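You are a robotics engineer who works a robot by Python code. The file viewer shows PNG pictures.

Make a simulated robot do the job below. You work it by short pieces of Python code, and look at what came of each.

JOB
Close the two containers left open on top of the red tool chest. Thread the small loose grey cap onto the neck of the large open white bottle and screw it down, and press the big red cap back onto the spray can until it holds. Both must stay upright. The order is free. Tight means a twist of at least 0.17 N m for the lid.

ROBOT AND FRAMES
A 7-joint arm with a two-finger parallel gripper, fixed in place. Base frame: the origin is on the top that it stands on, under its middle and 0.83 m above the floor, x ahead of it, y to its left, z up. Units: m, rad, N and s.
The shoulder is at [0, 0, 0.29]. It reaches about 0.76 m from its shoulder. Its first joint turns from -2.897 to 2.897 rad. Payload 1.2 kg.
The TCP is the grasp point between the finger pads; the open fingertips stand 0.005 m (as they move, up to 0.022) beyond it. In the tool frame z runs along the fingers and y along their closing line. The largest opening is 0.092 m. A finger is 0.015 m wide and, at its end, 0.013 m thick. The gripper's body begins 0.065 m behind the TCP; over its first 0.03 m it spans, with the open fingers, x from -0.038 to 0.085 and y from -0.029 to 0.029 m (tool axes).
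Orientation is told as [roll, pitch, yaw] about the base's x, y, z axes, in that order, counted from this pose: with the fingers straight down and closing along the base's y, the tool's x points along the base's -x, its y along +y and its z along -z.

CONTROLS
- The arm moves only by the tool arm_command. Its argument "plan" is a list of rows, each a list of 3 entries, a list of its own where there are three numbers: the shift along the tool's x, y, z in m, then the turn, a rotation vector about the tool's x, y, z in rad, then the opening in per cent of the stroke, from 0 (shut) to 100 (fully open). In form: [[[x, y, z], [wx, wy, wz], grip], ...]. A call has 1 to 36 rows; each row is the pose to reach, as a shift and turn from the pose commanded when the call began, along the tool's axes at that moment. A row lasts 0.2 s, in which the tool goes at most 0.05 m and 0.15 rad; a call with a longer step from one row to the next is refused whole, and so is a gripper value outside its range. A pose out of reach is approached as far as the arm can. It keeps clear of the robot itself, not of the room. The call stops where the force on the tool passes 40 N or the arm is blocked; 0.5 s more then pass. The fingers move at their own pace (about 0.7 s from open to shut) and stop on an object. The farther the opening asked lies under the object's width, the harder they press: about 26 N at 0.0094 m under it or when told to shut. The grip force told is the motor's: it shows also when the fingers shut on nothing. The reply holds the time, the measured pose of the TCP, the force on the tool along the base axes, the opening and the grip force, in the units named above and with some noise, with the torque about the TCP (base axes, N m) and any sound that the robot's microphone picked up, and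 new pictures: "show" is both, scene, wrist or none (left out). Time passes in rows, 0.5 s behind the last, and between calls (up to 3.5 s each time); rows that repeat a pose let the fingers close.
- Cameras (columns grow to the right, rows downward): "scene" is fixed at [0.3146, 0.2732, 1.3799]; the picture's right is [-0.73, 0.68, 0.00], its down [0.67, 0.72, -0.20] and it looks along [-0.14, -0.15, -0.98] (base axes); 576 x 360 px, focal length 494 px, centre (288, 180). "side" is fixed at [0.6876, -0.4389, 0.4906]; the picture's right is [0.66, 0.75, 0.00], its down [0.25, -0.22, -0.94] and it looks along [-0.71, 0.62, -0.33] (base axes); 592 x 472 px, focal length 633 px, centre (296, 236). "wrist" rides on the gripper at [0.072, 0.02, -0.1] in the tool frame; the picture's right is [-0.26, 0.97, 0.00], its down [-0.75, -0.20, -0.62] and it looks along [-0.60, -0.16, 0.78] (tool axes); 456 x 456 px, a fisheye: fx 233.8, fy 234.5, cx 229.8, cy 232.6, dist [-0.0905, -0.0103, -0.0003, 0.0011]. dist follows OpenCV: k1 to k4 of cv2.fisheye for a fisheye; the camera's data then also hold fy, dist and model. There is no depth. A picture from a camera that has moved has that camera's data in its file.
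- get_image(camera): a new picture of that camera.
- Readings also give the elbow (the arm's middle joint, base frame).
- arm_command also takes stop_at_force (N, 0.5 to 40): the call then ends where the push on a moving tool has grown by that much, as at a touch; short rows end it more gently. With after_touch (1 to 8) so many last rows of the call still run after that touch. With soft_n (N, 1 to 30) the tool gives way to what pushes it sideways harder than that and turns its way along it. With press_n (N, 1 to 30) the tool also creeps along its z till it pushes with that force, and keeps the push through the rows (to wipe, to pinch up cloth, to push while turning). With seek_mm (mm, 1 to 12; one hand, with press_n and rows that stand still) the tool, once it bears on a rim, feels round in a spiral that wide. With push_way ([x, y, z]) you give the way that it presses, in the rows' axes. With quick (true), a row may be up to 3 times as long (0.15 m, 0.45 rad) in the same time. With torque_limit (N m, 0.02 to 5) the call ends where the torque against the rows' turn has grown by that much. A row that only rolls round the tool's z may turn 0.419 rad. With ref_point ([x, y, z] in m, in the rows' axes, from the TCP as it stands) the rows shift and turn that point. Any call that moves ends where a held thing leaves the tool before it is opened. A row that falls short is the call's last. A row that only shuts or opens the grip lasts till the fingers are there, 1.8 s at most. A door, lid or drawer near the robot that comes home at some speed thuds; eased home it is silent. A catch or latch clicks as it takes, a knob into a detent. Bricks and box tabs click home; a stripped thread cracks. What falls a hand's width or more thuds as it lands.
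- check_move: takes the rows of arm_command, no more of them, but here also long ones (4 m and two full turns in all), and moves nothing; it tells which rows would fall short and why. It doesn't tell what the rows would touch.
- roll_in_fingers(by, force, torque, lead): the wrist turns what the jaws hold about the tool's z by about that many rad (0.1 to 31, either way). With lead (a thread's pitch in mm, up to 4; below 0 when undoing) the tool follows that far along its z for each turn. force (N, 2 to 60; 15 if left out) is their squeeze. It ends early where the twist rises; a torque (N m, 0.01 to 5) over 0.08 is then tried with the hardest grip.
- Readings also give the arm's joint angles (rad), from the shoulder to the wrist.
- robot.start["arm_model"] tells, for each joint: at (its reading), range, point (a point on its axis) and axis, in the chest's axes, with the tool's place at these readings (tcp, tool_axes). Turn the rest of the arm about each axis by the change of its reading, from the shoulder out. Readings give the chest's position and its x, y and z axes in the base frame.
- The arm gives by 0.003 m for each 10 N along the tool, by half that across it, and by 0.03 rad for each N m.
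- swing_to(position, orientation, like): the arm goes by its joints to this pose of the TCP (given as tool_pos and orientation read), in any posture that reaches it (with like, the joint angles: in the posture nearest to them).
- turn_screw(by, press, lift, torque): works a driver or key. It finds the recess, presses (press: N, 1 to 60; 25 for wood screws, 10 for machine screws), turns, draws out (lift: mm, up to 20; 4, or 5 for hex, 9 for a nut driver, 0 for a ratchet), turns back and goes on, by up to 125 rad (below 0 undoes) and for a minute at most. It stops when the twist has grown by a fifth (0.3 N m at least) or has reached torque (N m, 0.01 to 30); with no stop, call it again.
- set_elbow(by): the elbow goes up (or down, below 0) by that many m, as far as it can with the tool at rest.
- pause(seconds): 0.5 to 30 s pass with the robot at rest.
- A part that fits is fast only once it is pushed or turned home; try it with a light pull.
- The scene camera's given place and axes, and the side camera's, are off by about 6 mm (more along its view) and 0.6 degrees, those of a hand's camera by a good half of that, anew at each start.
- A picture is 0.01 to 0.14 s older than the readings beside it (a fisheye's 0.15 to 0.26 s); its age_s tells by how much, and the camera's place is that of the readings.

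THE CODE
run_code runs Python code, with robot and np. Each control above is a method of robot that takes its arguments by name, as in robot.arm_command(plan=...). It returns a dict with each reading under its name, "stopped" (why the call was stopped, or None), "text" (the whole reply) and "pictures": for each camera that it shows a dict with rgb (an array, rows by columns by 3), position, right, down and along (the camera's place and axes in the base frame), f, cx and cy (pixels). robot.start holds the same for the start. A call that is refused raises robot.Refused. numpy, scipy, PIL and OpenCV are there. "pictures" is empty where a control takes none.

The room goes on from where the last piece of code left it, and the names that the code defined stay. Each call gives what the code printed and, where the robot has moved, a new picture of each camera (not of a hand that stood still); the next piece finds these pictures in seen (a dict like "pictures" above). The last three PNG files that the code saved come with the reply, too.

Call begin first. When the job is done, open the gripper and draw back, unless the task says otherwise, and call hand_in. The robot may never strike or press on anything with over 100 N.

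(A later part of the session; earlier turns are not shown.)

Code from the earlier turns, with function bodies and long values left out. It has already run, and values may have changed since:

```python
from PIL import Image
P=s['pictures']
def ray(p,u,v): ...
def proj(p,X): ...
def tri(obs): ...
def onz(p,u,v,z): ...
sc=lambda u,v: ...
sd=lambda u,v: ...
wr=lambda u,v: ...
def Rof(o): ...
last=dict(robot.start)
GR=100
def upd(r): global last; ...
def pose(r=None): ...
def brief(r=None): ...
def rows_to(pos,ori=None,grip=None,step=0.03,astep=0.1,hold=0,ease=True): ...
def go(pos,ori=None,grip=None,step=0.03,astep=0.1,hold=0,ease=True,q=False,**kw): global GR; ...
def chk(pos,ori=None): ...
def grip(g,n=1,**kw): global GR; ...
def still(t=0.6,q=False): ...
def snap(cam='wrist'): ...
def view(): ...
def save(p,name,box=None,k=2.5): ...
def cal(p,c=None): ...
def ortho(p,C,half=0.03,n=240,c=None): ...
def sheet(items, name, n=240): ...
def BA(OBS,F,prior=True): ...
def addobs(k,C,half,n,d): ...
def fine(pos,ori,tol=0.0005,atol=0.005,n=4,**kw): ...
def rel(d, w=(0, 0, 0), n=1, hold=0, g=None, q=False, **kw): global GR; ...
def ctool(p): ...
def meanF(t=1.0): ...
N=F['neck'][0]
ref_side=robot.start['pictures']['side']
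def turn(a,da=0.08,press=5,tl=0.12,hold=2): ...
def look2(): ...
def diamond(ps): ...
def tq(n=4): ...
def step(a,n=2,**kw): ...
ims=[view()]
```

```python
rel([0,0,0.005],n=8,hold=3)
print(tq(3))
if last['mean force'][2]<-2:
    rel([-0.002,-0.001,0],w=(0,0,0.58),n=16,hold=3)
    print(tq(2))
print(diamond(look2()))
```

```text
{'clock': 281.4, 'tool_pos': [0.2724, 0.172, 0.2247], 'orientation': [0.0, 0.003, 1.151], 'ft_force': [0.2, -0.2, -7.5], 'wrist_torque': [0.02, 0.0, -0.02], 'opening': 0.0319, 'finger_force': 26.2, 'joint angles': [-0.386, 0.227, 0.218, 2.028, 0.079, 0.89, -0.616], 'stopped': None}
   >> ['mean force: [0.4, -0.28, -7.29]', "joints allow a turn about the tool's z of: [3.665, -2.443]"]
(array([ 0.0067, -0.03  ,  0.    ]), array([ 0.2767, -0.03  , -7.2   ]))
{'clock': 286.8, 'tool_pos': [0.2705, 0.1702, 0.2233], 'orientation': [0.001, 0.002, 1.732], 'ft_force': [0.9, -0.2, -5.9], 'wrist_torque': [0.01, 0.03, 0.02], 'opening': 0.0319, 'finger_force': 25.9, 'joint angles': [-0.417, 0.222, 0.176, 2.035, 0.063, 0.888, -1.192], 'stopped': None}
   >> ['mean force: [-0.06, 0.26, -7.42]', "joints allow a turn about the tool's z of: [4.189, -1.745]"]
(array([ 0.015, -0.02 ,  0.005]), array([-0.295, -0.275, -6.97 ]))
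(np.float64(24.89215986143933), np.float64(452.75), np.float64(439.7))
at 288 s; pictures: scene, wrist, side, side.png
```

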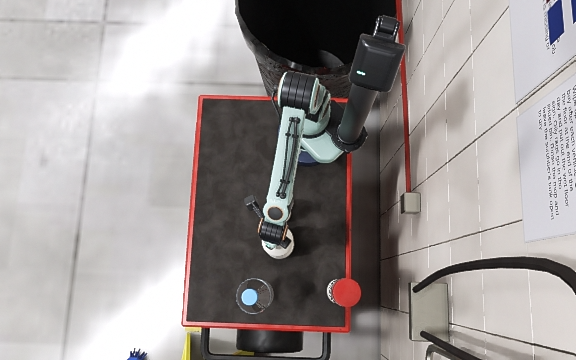

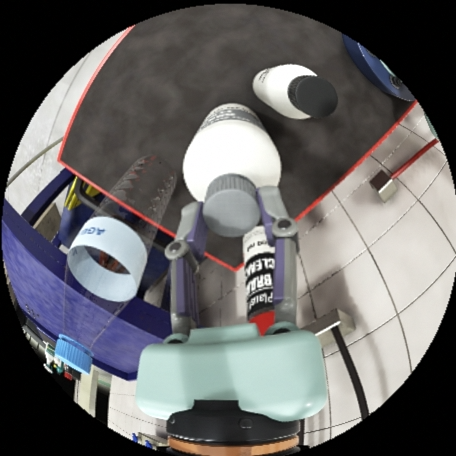

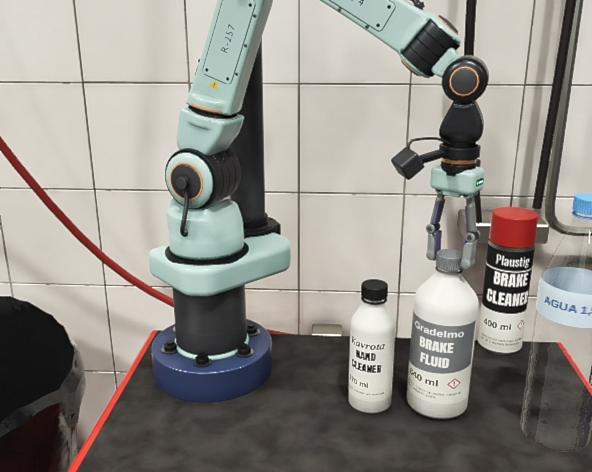

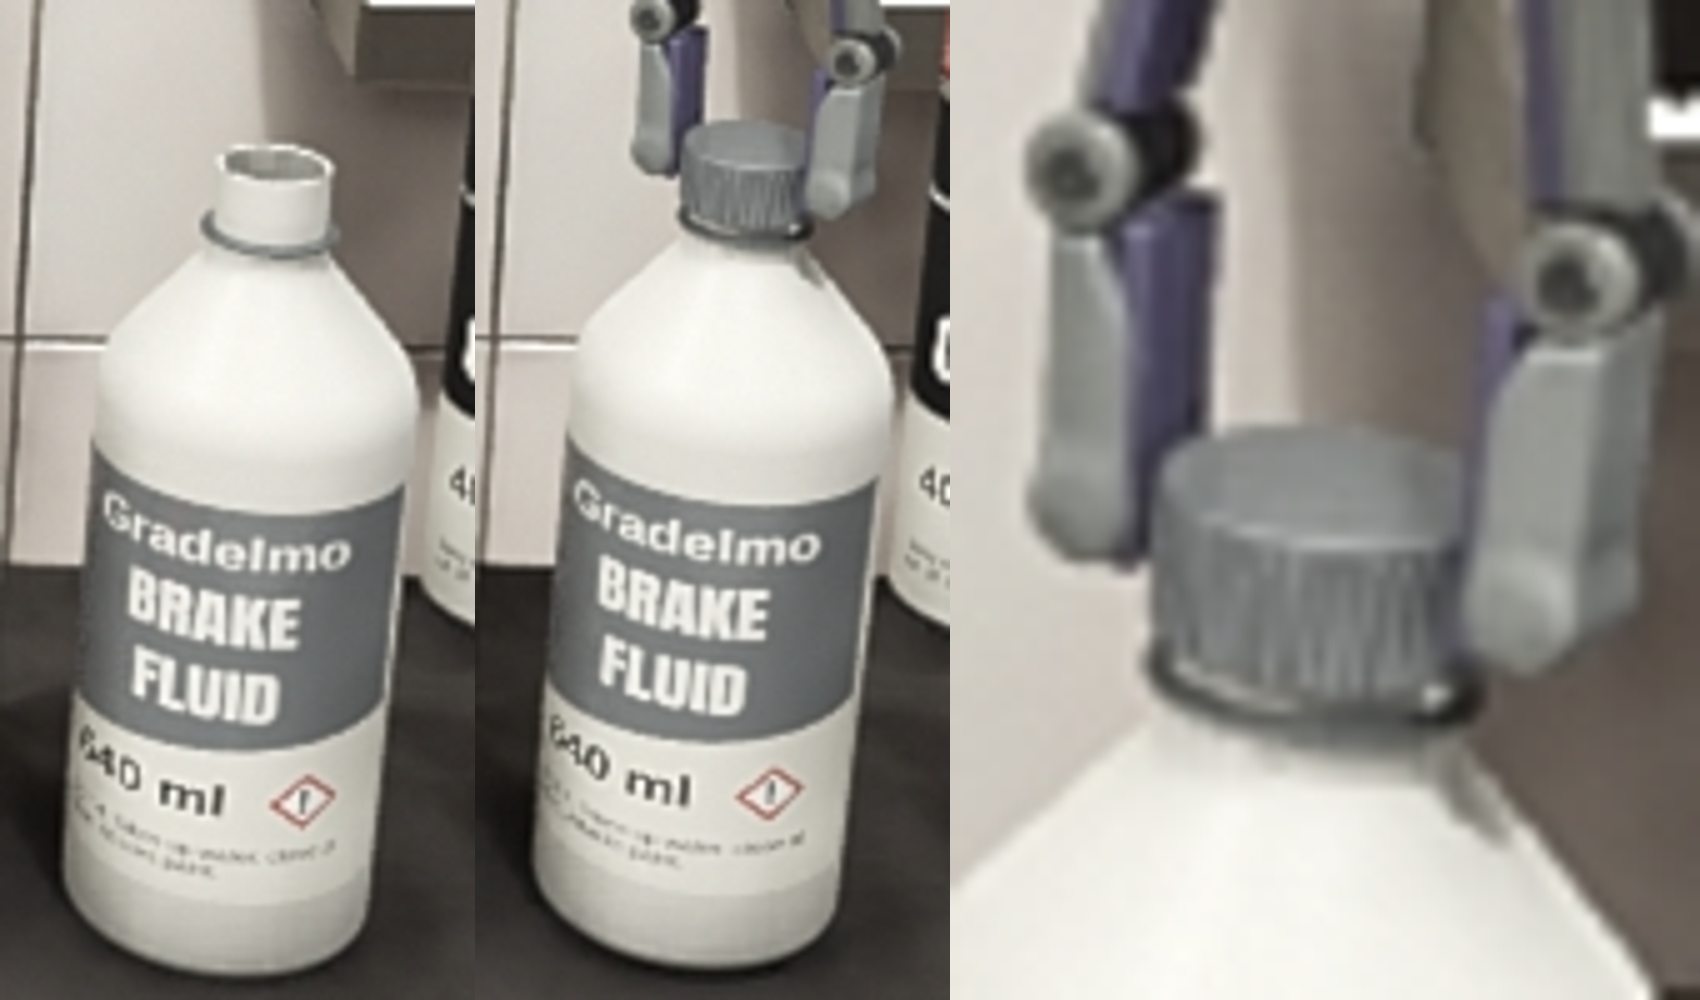

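```python
for i in range(12):
    r=rel([0,0,-0.0008],n=2,hold=2,q=True)
    print(r['tool_pos'],r['mean force'],r['wrist_torque'],[l for l in r['text'].split('\n') if 'heard' in l])
    if r['mean force'][2]>-1.0: break
grip(42,2); grip(75)
rel([0,0,0.07],n=8,stop_at_force=4)
p=view()
sheet([[(p,np.r_[N[:2],0.2143],0.03,[0.0163])]],'s.png',n=500)
print(diamond(look2()))
```

```text
[0.2705, 0.1704, 0.2232] [0.15, 0.06, -7.06] [-0.03, -0.02, 0.03] []
[0.2704, 0.1704, 0.2232] [-0.23, 0.05, -7.26] [0.02, -0.04, 0.01] []
[0.2706, 0.1715, 0.2213] [-0.27, 0.12, -7.03] [-0.02, -0.04, 0.0] []
[0.2706, 0.1715, 0.2213] [-0.03, 0.31, -6.23] [0.01, 0.01, 0.01] []
[0.2705, 0.1715, 0.2213] [-0.72, -0.24, -3.57] [-0.01, 0.0, -0.03] []
[0.2696, 0.1704, 0.2207] [-0.72, -0.21, -0.37] [0.01, -0.03, 0.02] []
{'clock': 294.2, 'tool_pos': [0.2697, 0.1705, 0.2207], 'orientation': [0.0, 0.0, 1.732], 'ft_force': [0.2, 0.6, -0.1], 'wrist_torque': [0.0, -0.03, 0.01], 'opening': 0.0384, 'finger_force': 0.0, 'joint angles': [-0.417, 0.223, 0.178, 2.044, 0.063, 0.876, -1.19], 'stopped': None}
   >> ['mean force: [-0.27, 0.07, -0.36]', "joints allow a turn about the tool's z of: [4.189, -1.745]"]
{'clock': 295.0, 'tool_pos': [0.2696, 0.1705, 0.2207], 'orientation': [0.0, 0.0, 1.732], 'ft_force': [-0.1, -0.4, 1.0], 'wrist_torque': [-0.01, -0.02, 0.01], 'opening': 0.0692, 'finger_force': 0.1, 'joint angles': [-0.417, 0.223, 0.178, 2.044, 0.063, 0.876, -1.19], 'stopped': None}
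   >> ['mean force: [0.23, 0.18, 0.02]', "joints allow a turn about the tool's z of: [4.189, -1.745]"]
{'clock': 298.3, 'tool_pos': [0.2721, 0.1716, 0.2918], 'orientation': [-0.003, 0.001, 1.733], 'ft_force': [-0.4, 0.7, 0.3], 'wrist_torque': [-0.02, 0.0, 0.0], 'opening': 0.0692, 'finger_force': 0.0, 'joint angles': [-0.408, 0.119, 0.178, 1.892, 0.052, 1.131, -1.194], 'stopped': None}
   >> ["joints allow a turn about the tool's z of: [4.189, -1.745]"]
(np.float64(25.936331242048897), np.float64(452.59), np.float64(439.03))
at 299 s; pictures: scene, wrist, side, s.png, side.png
```

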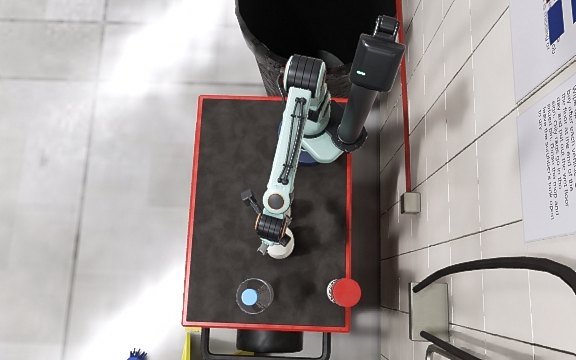

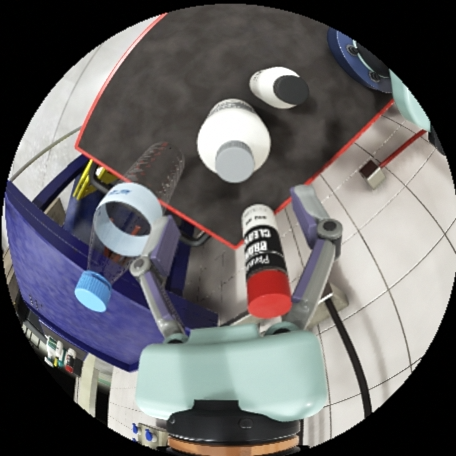

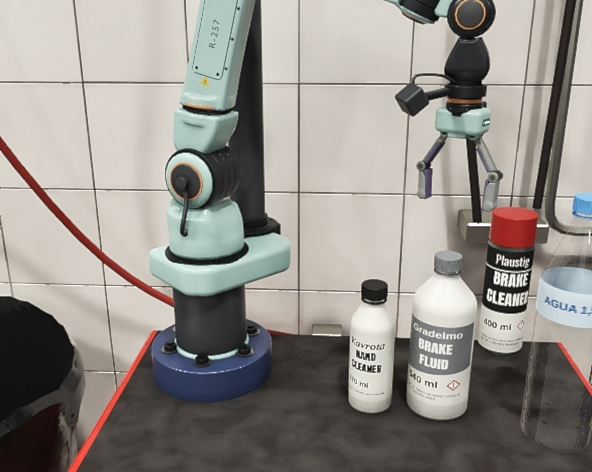

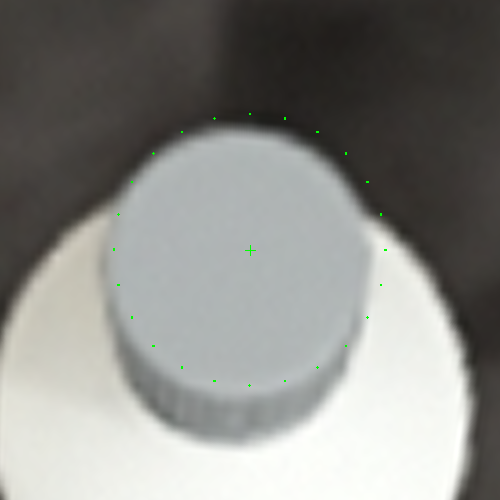

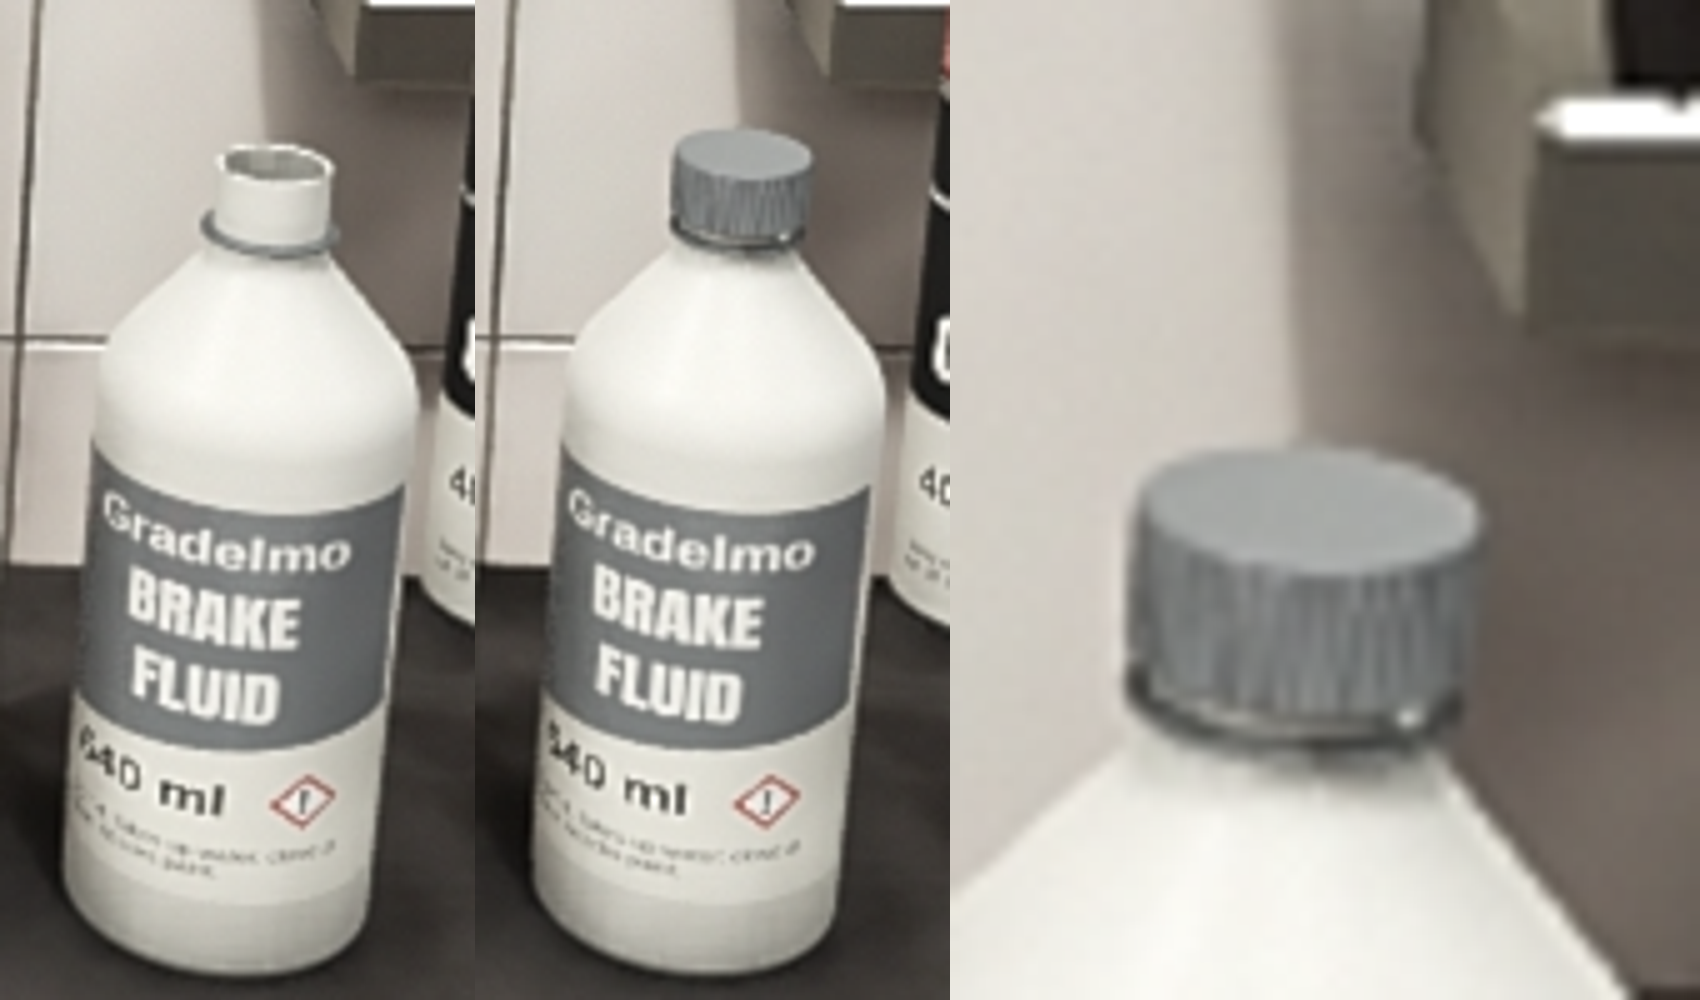

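```python
go([0.27,0.17,0.40],[0,0,1.0],grip=100,q=True)
go([0.26,0.02,0.42],[0,0,0.3]); still(2)
ps=snap('side'); pc=snap('scene')
im=Image.new('RGB',(1560,800))
im.paste(Image.fromarray(ref_side['rgb']).crop((332,180,592,446)).resize((780,798),Image.BICUBIC),(0,0))
im.paste(Image.fromarray(ps['rgb']).crop((332,180,592,446)).resize((780,798),Image.BICUBIC),(780,0)); im.save('side.png')
im=Image.new('RGB',(1600,800))
im.paste(Image.fromarray(P['scene']['rgb']).crop((175,140,375,340)).resize((800,800),Image.BICUBIC),(0,0))
im.paste(Image.fromarray(pc['rgb']).crop((175,140,375,340)).resize((800,800),Image.BICUBIC),(800,0)); im.save('scene.png')
```

```text
{'clock': 303.8, 'tool_pos': [0.259, 0.0198, 0.4197], 'orientation': [0.002, -0.004, 0.296], 'ft_force': [0.2, -0.3, 0.9], 'wrist_torque': [0.02, -0.01, 0.01], 'opening': 0.0917, 'finger_force': 0.1, 'joint angles': [-0.094, -0.138, -0.019, 1.693, -0.019, 1.581, -0.201], 'stopped': None}
   >> ["joints allow a turn about the tool's z of: [4.189, -3.84]"]
{'clock': 305.8, 'tool_pos': [0.2591, 0.0199, 0.4196], 'orientation': [0.0, -0.006, 0.298], 'ft_force': [-0.4, -0.1, 0.3], 'wrist_torque': [0.0, -0.02, 0.02], 'opening': 0.0917, 'finger_force': 0.0, 'joint angles': [-0.089, -0.138, -0.014, 1.693, -0.019, 1.581, -0.201], 'stopped': None}
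   >> ['mean force: [0.17, 0.06, -0.06]']
at 306 s; pictures: scene, wrist, side, side.png, scene.png
```

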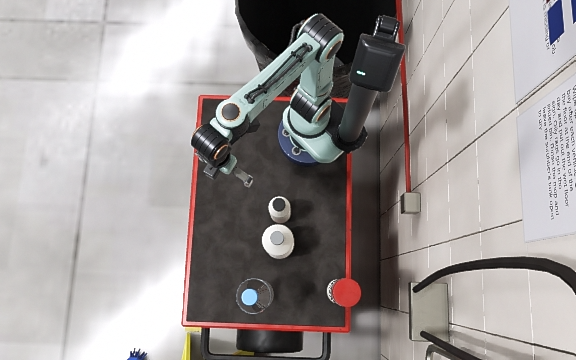

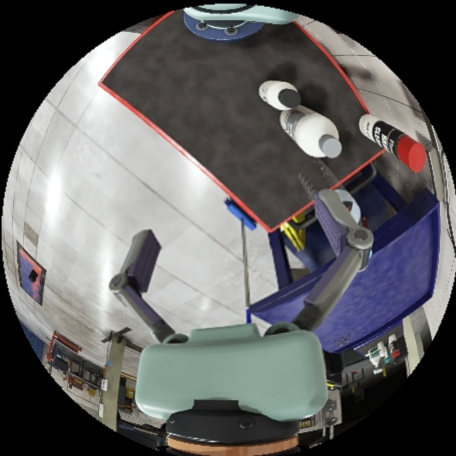

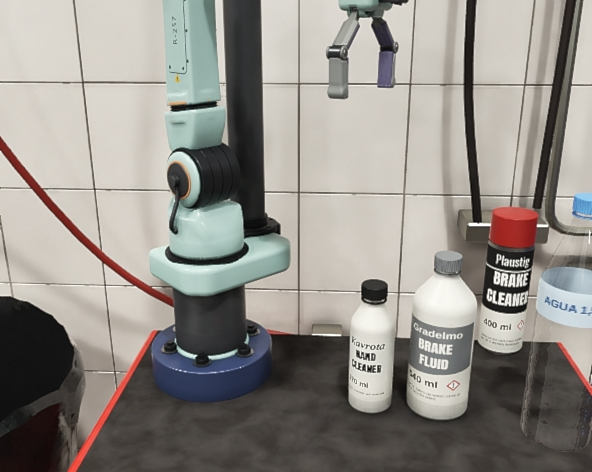

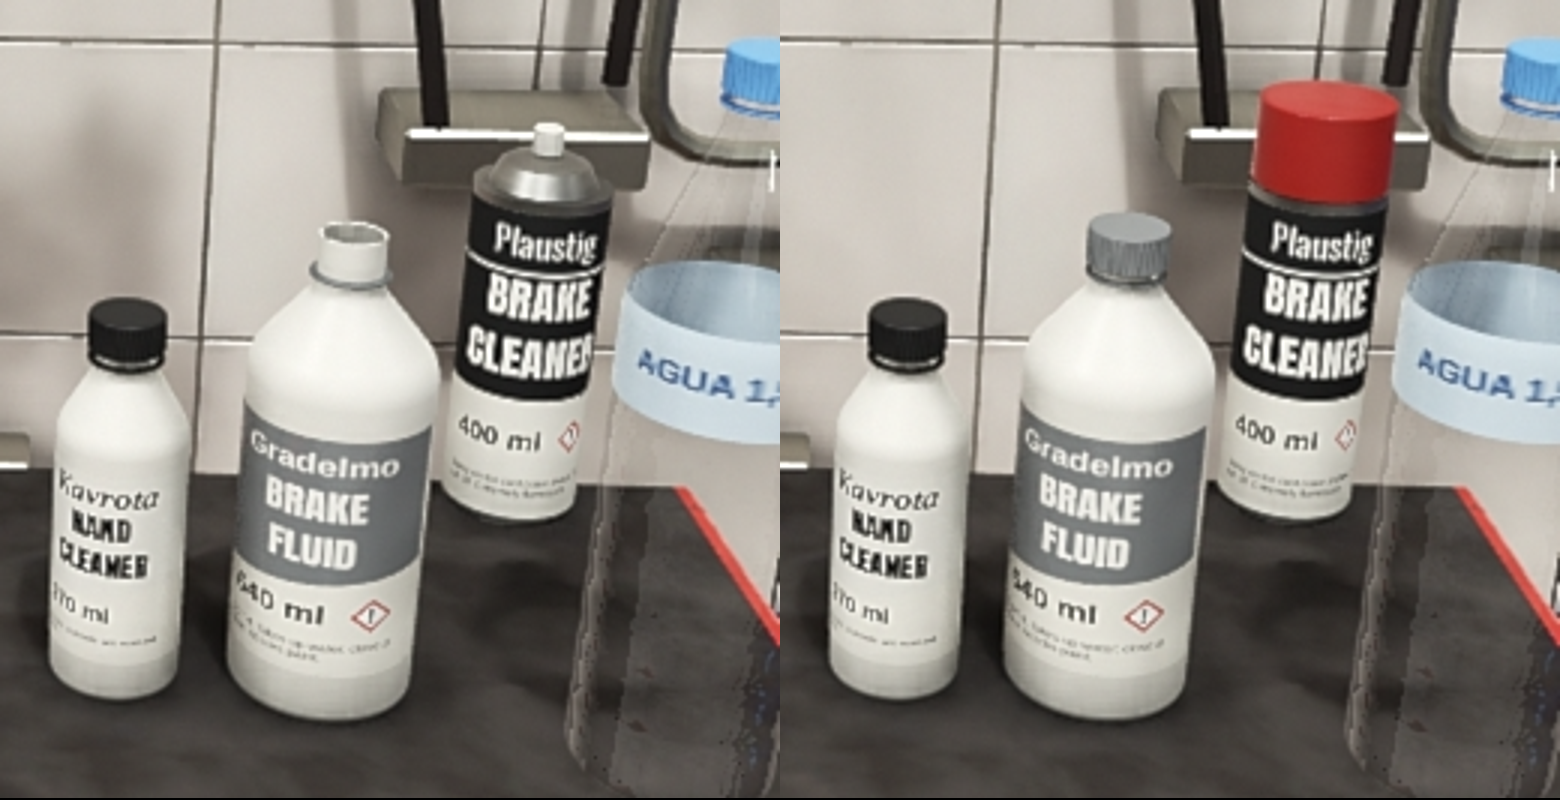

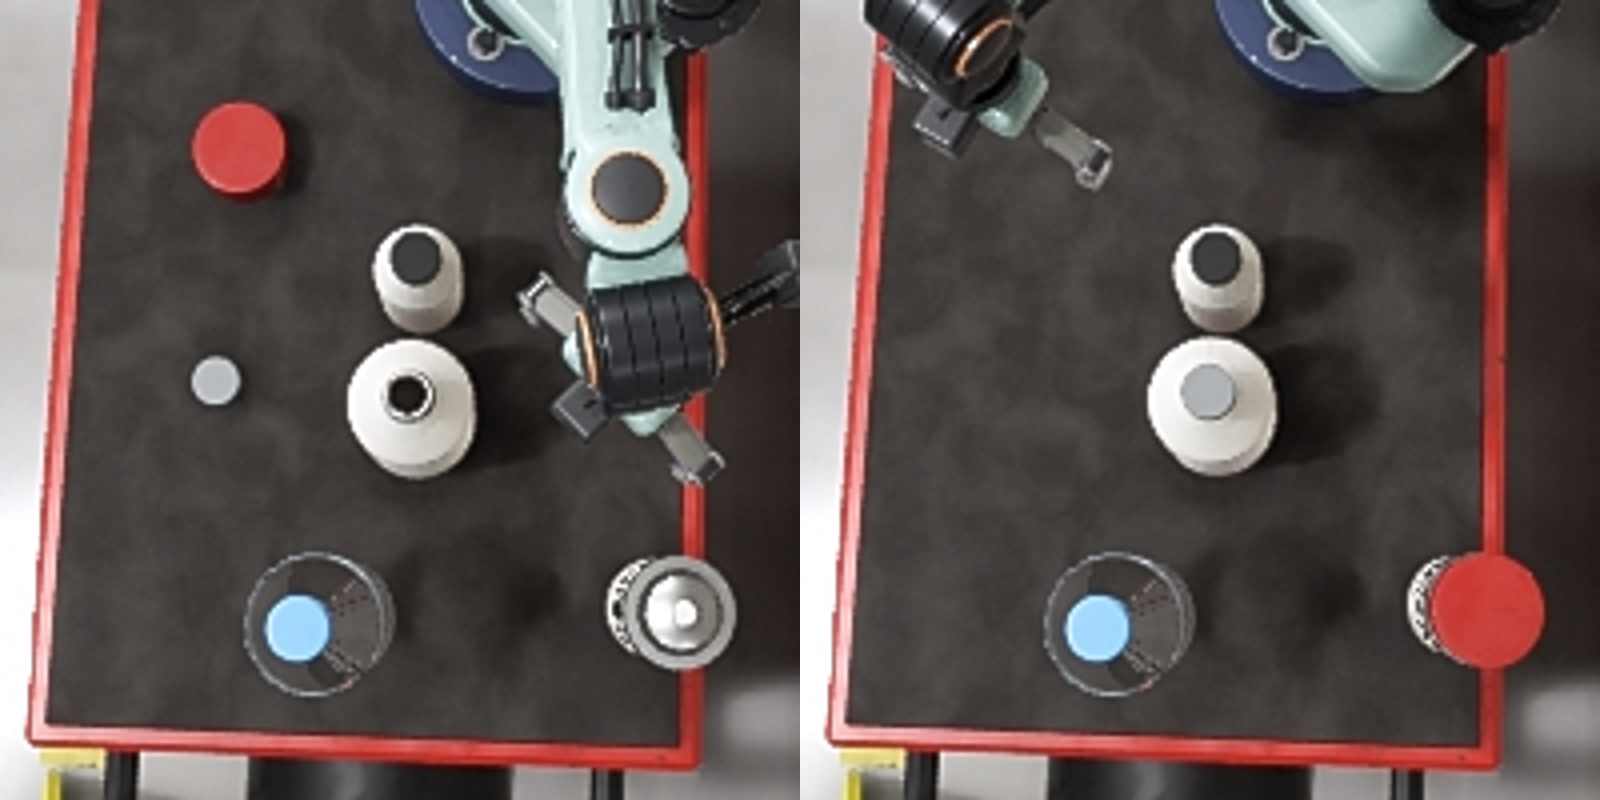

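Request:
hand_in()

```text
Handed in.
```

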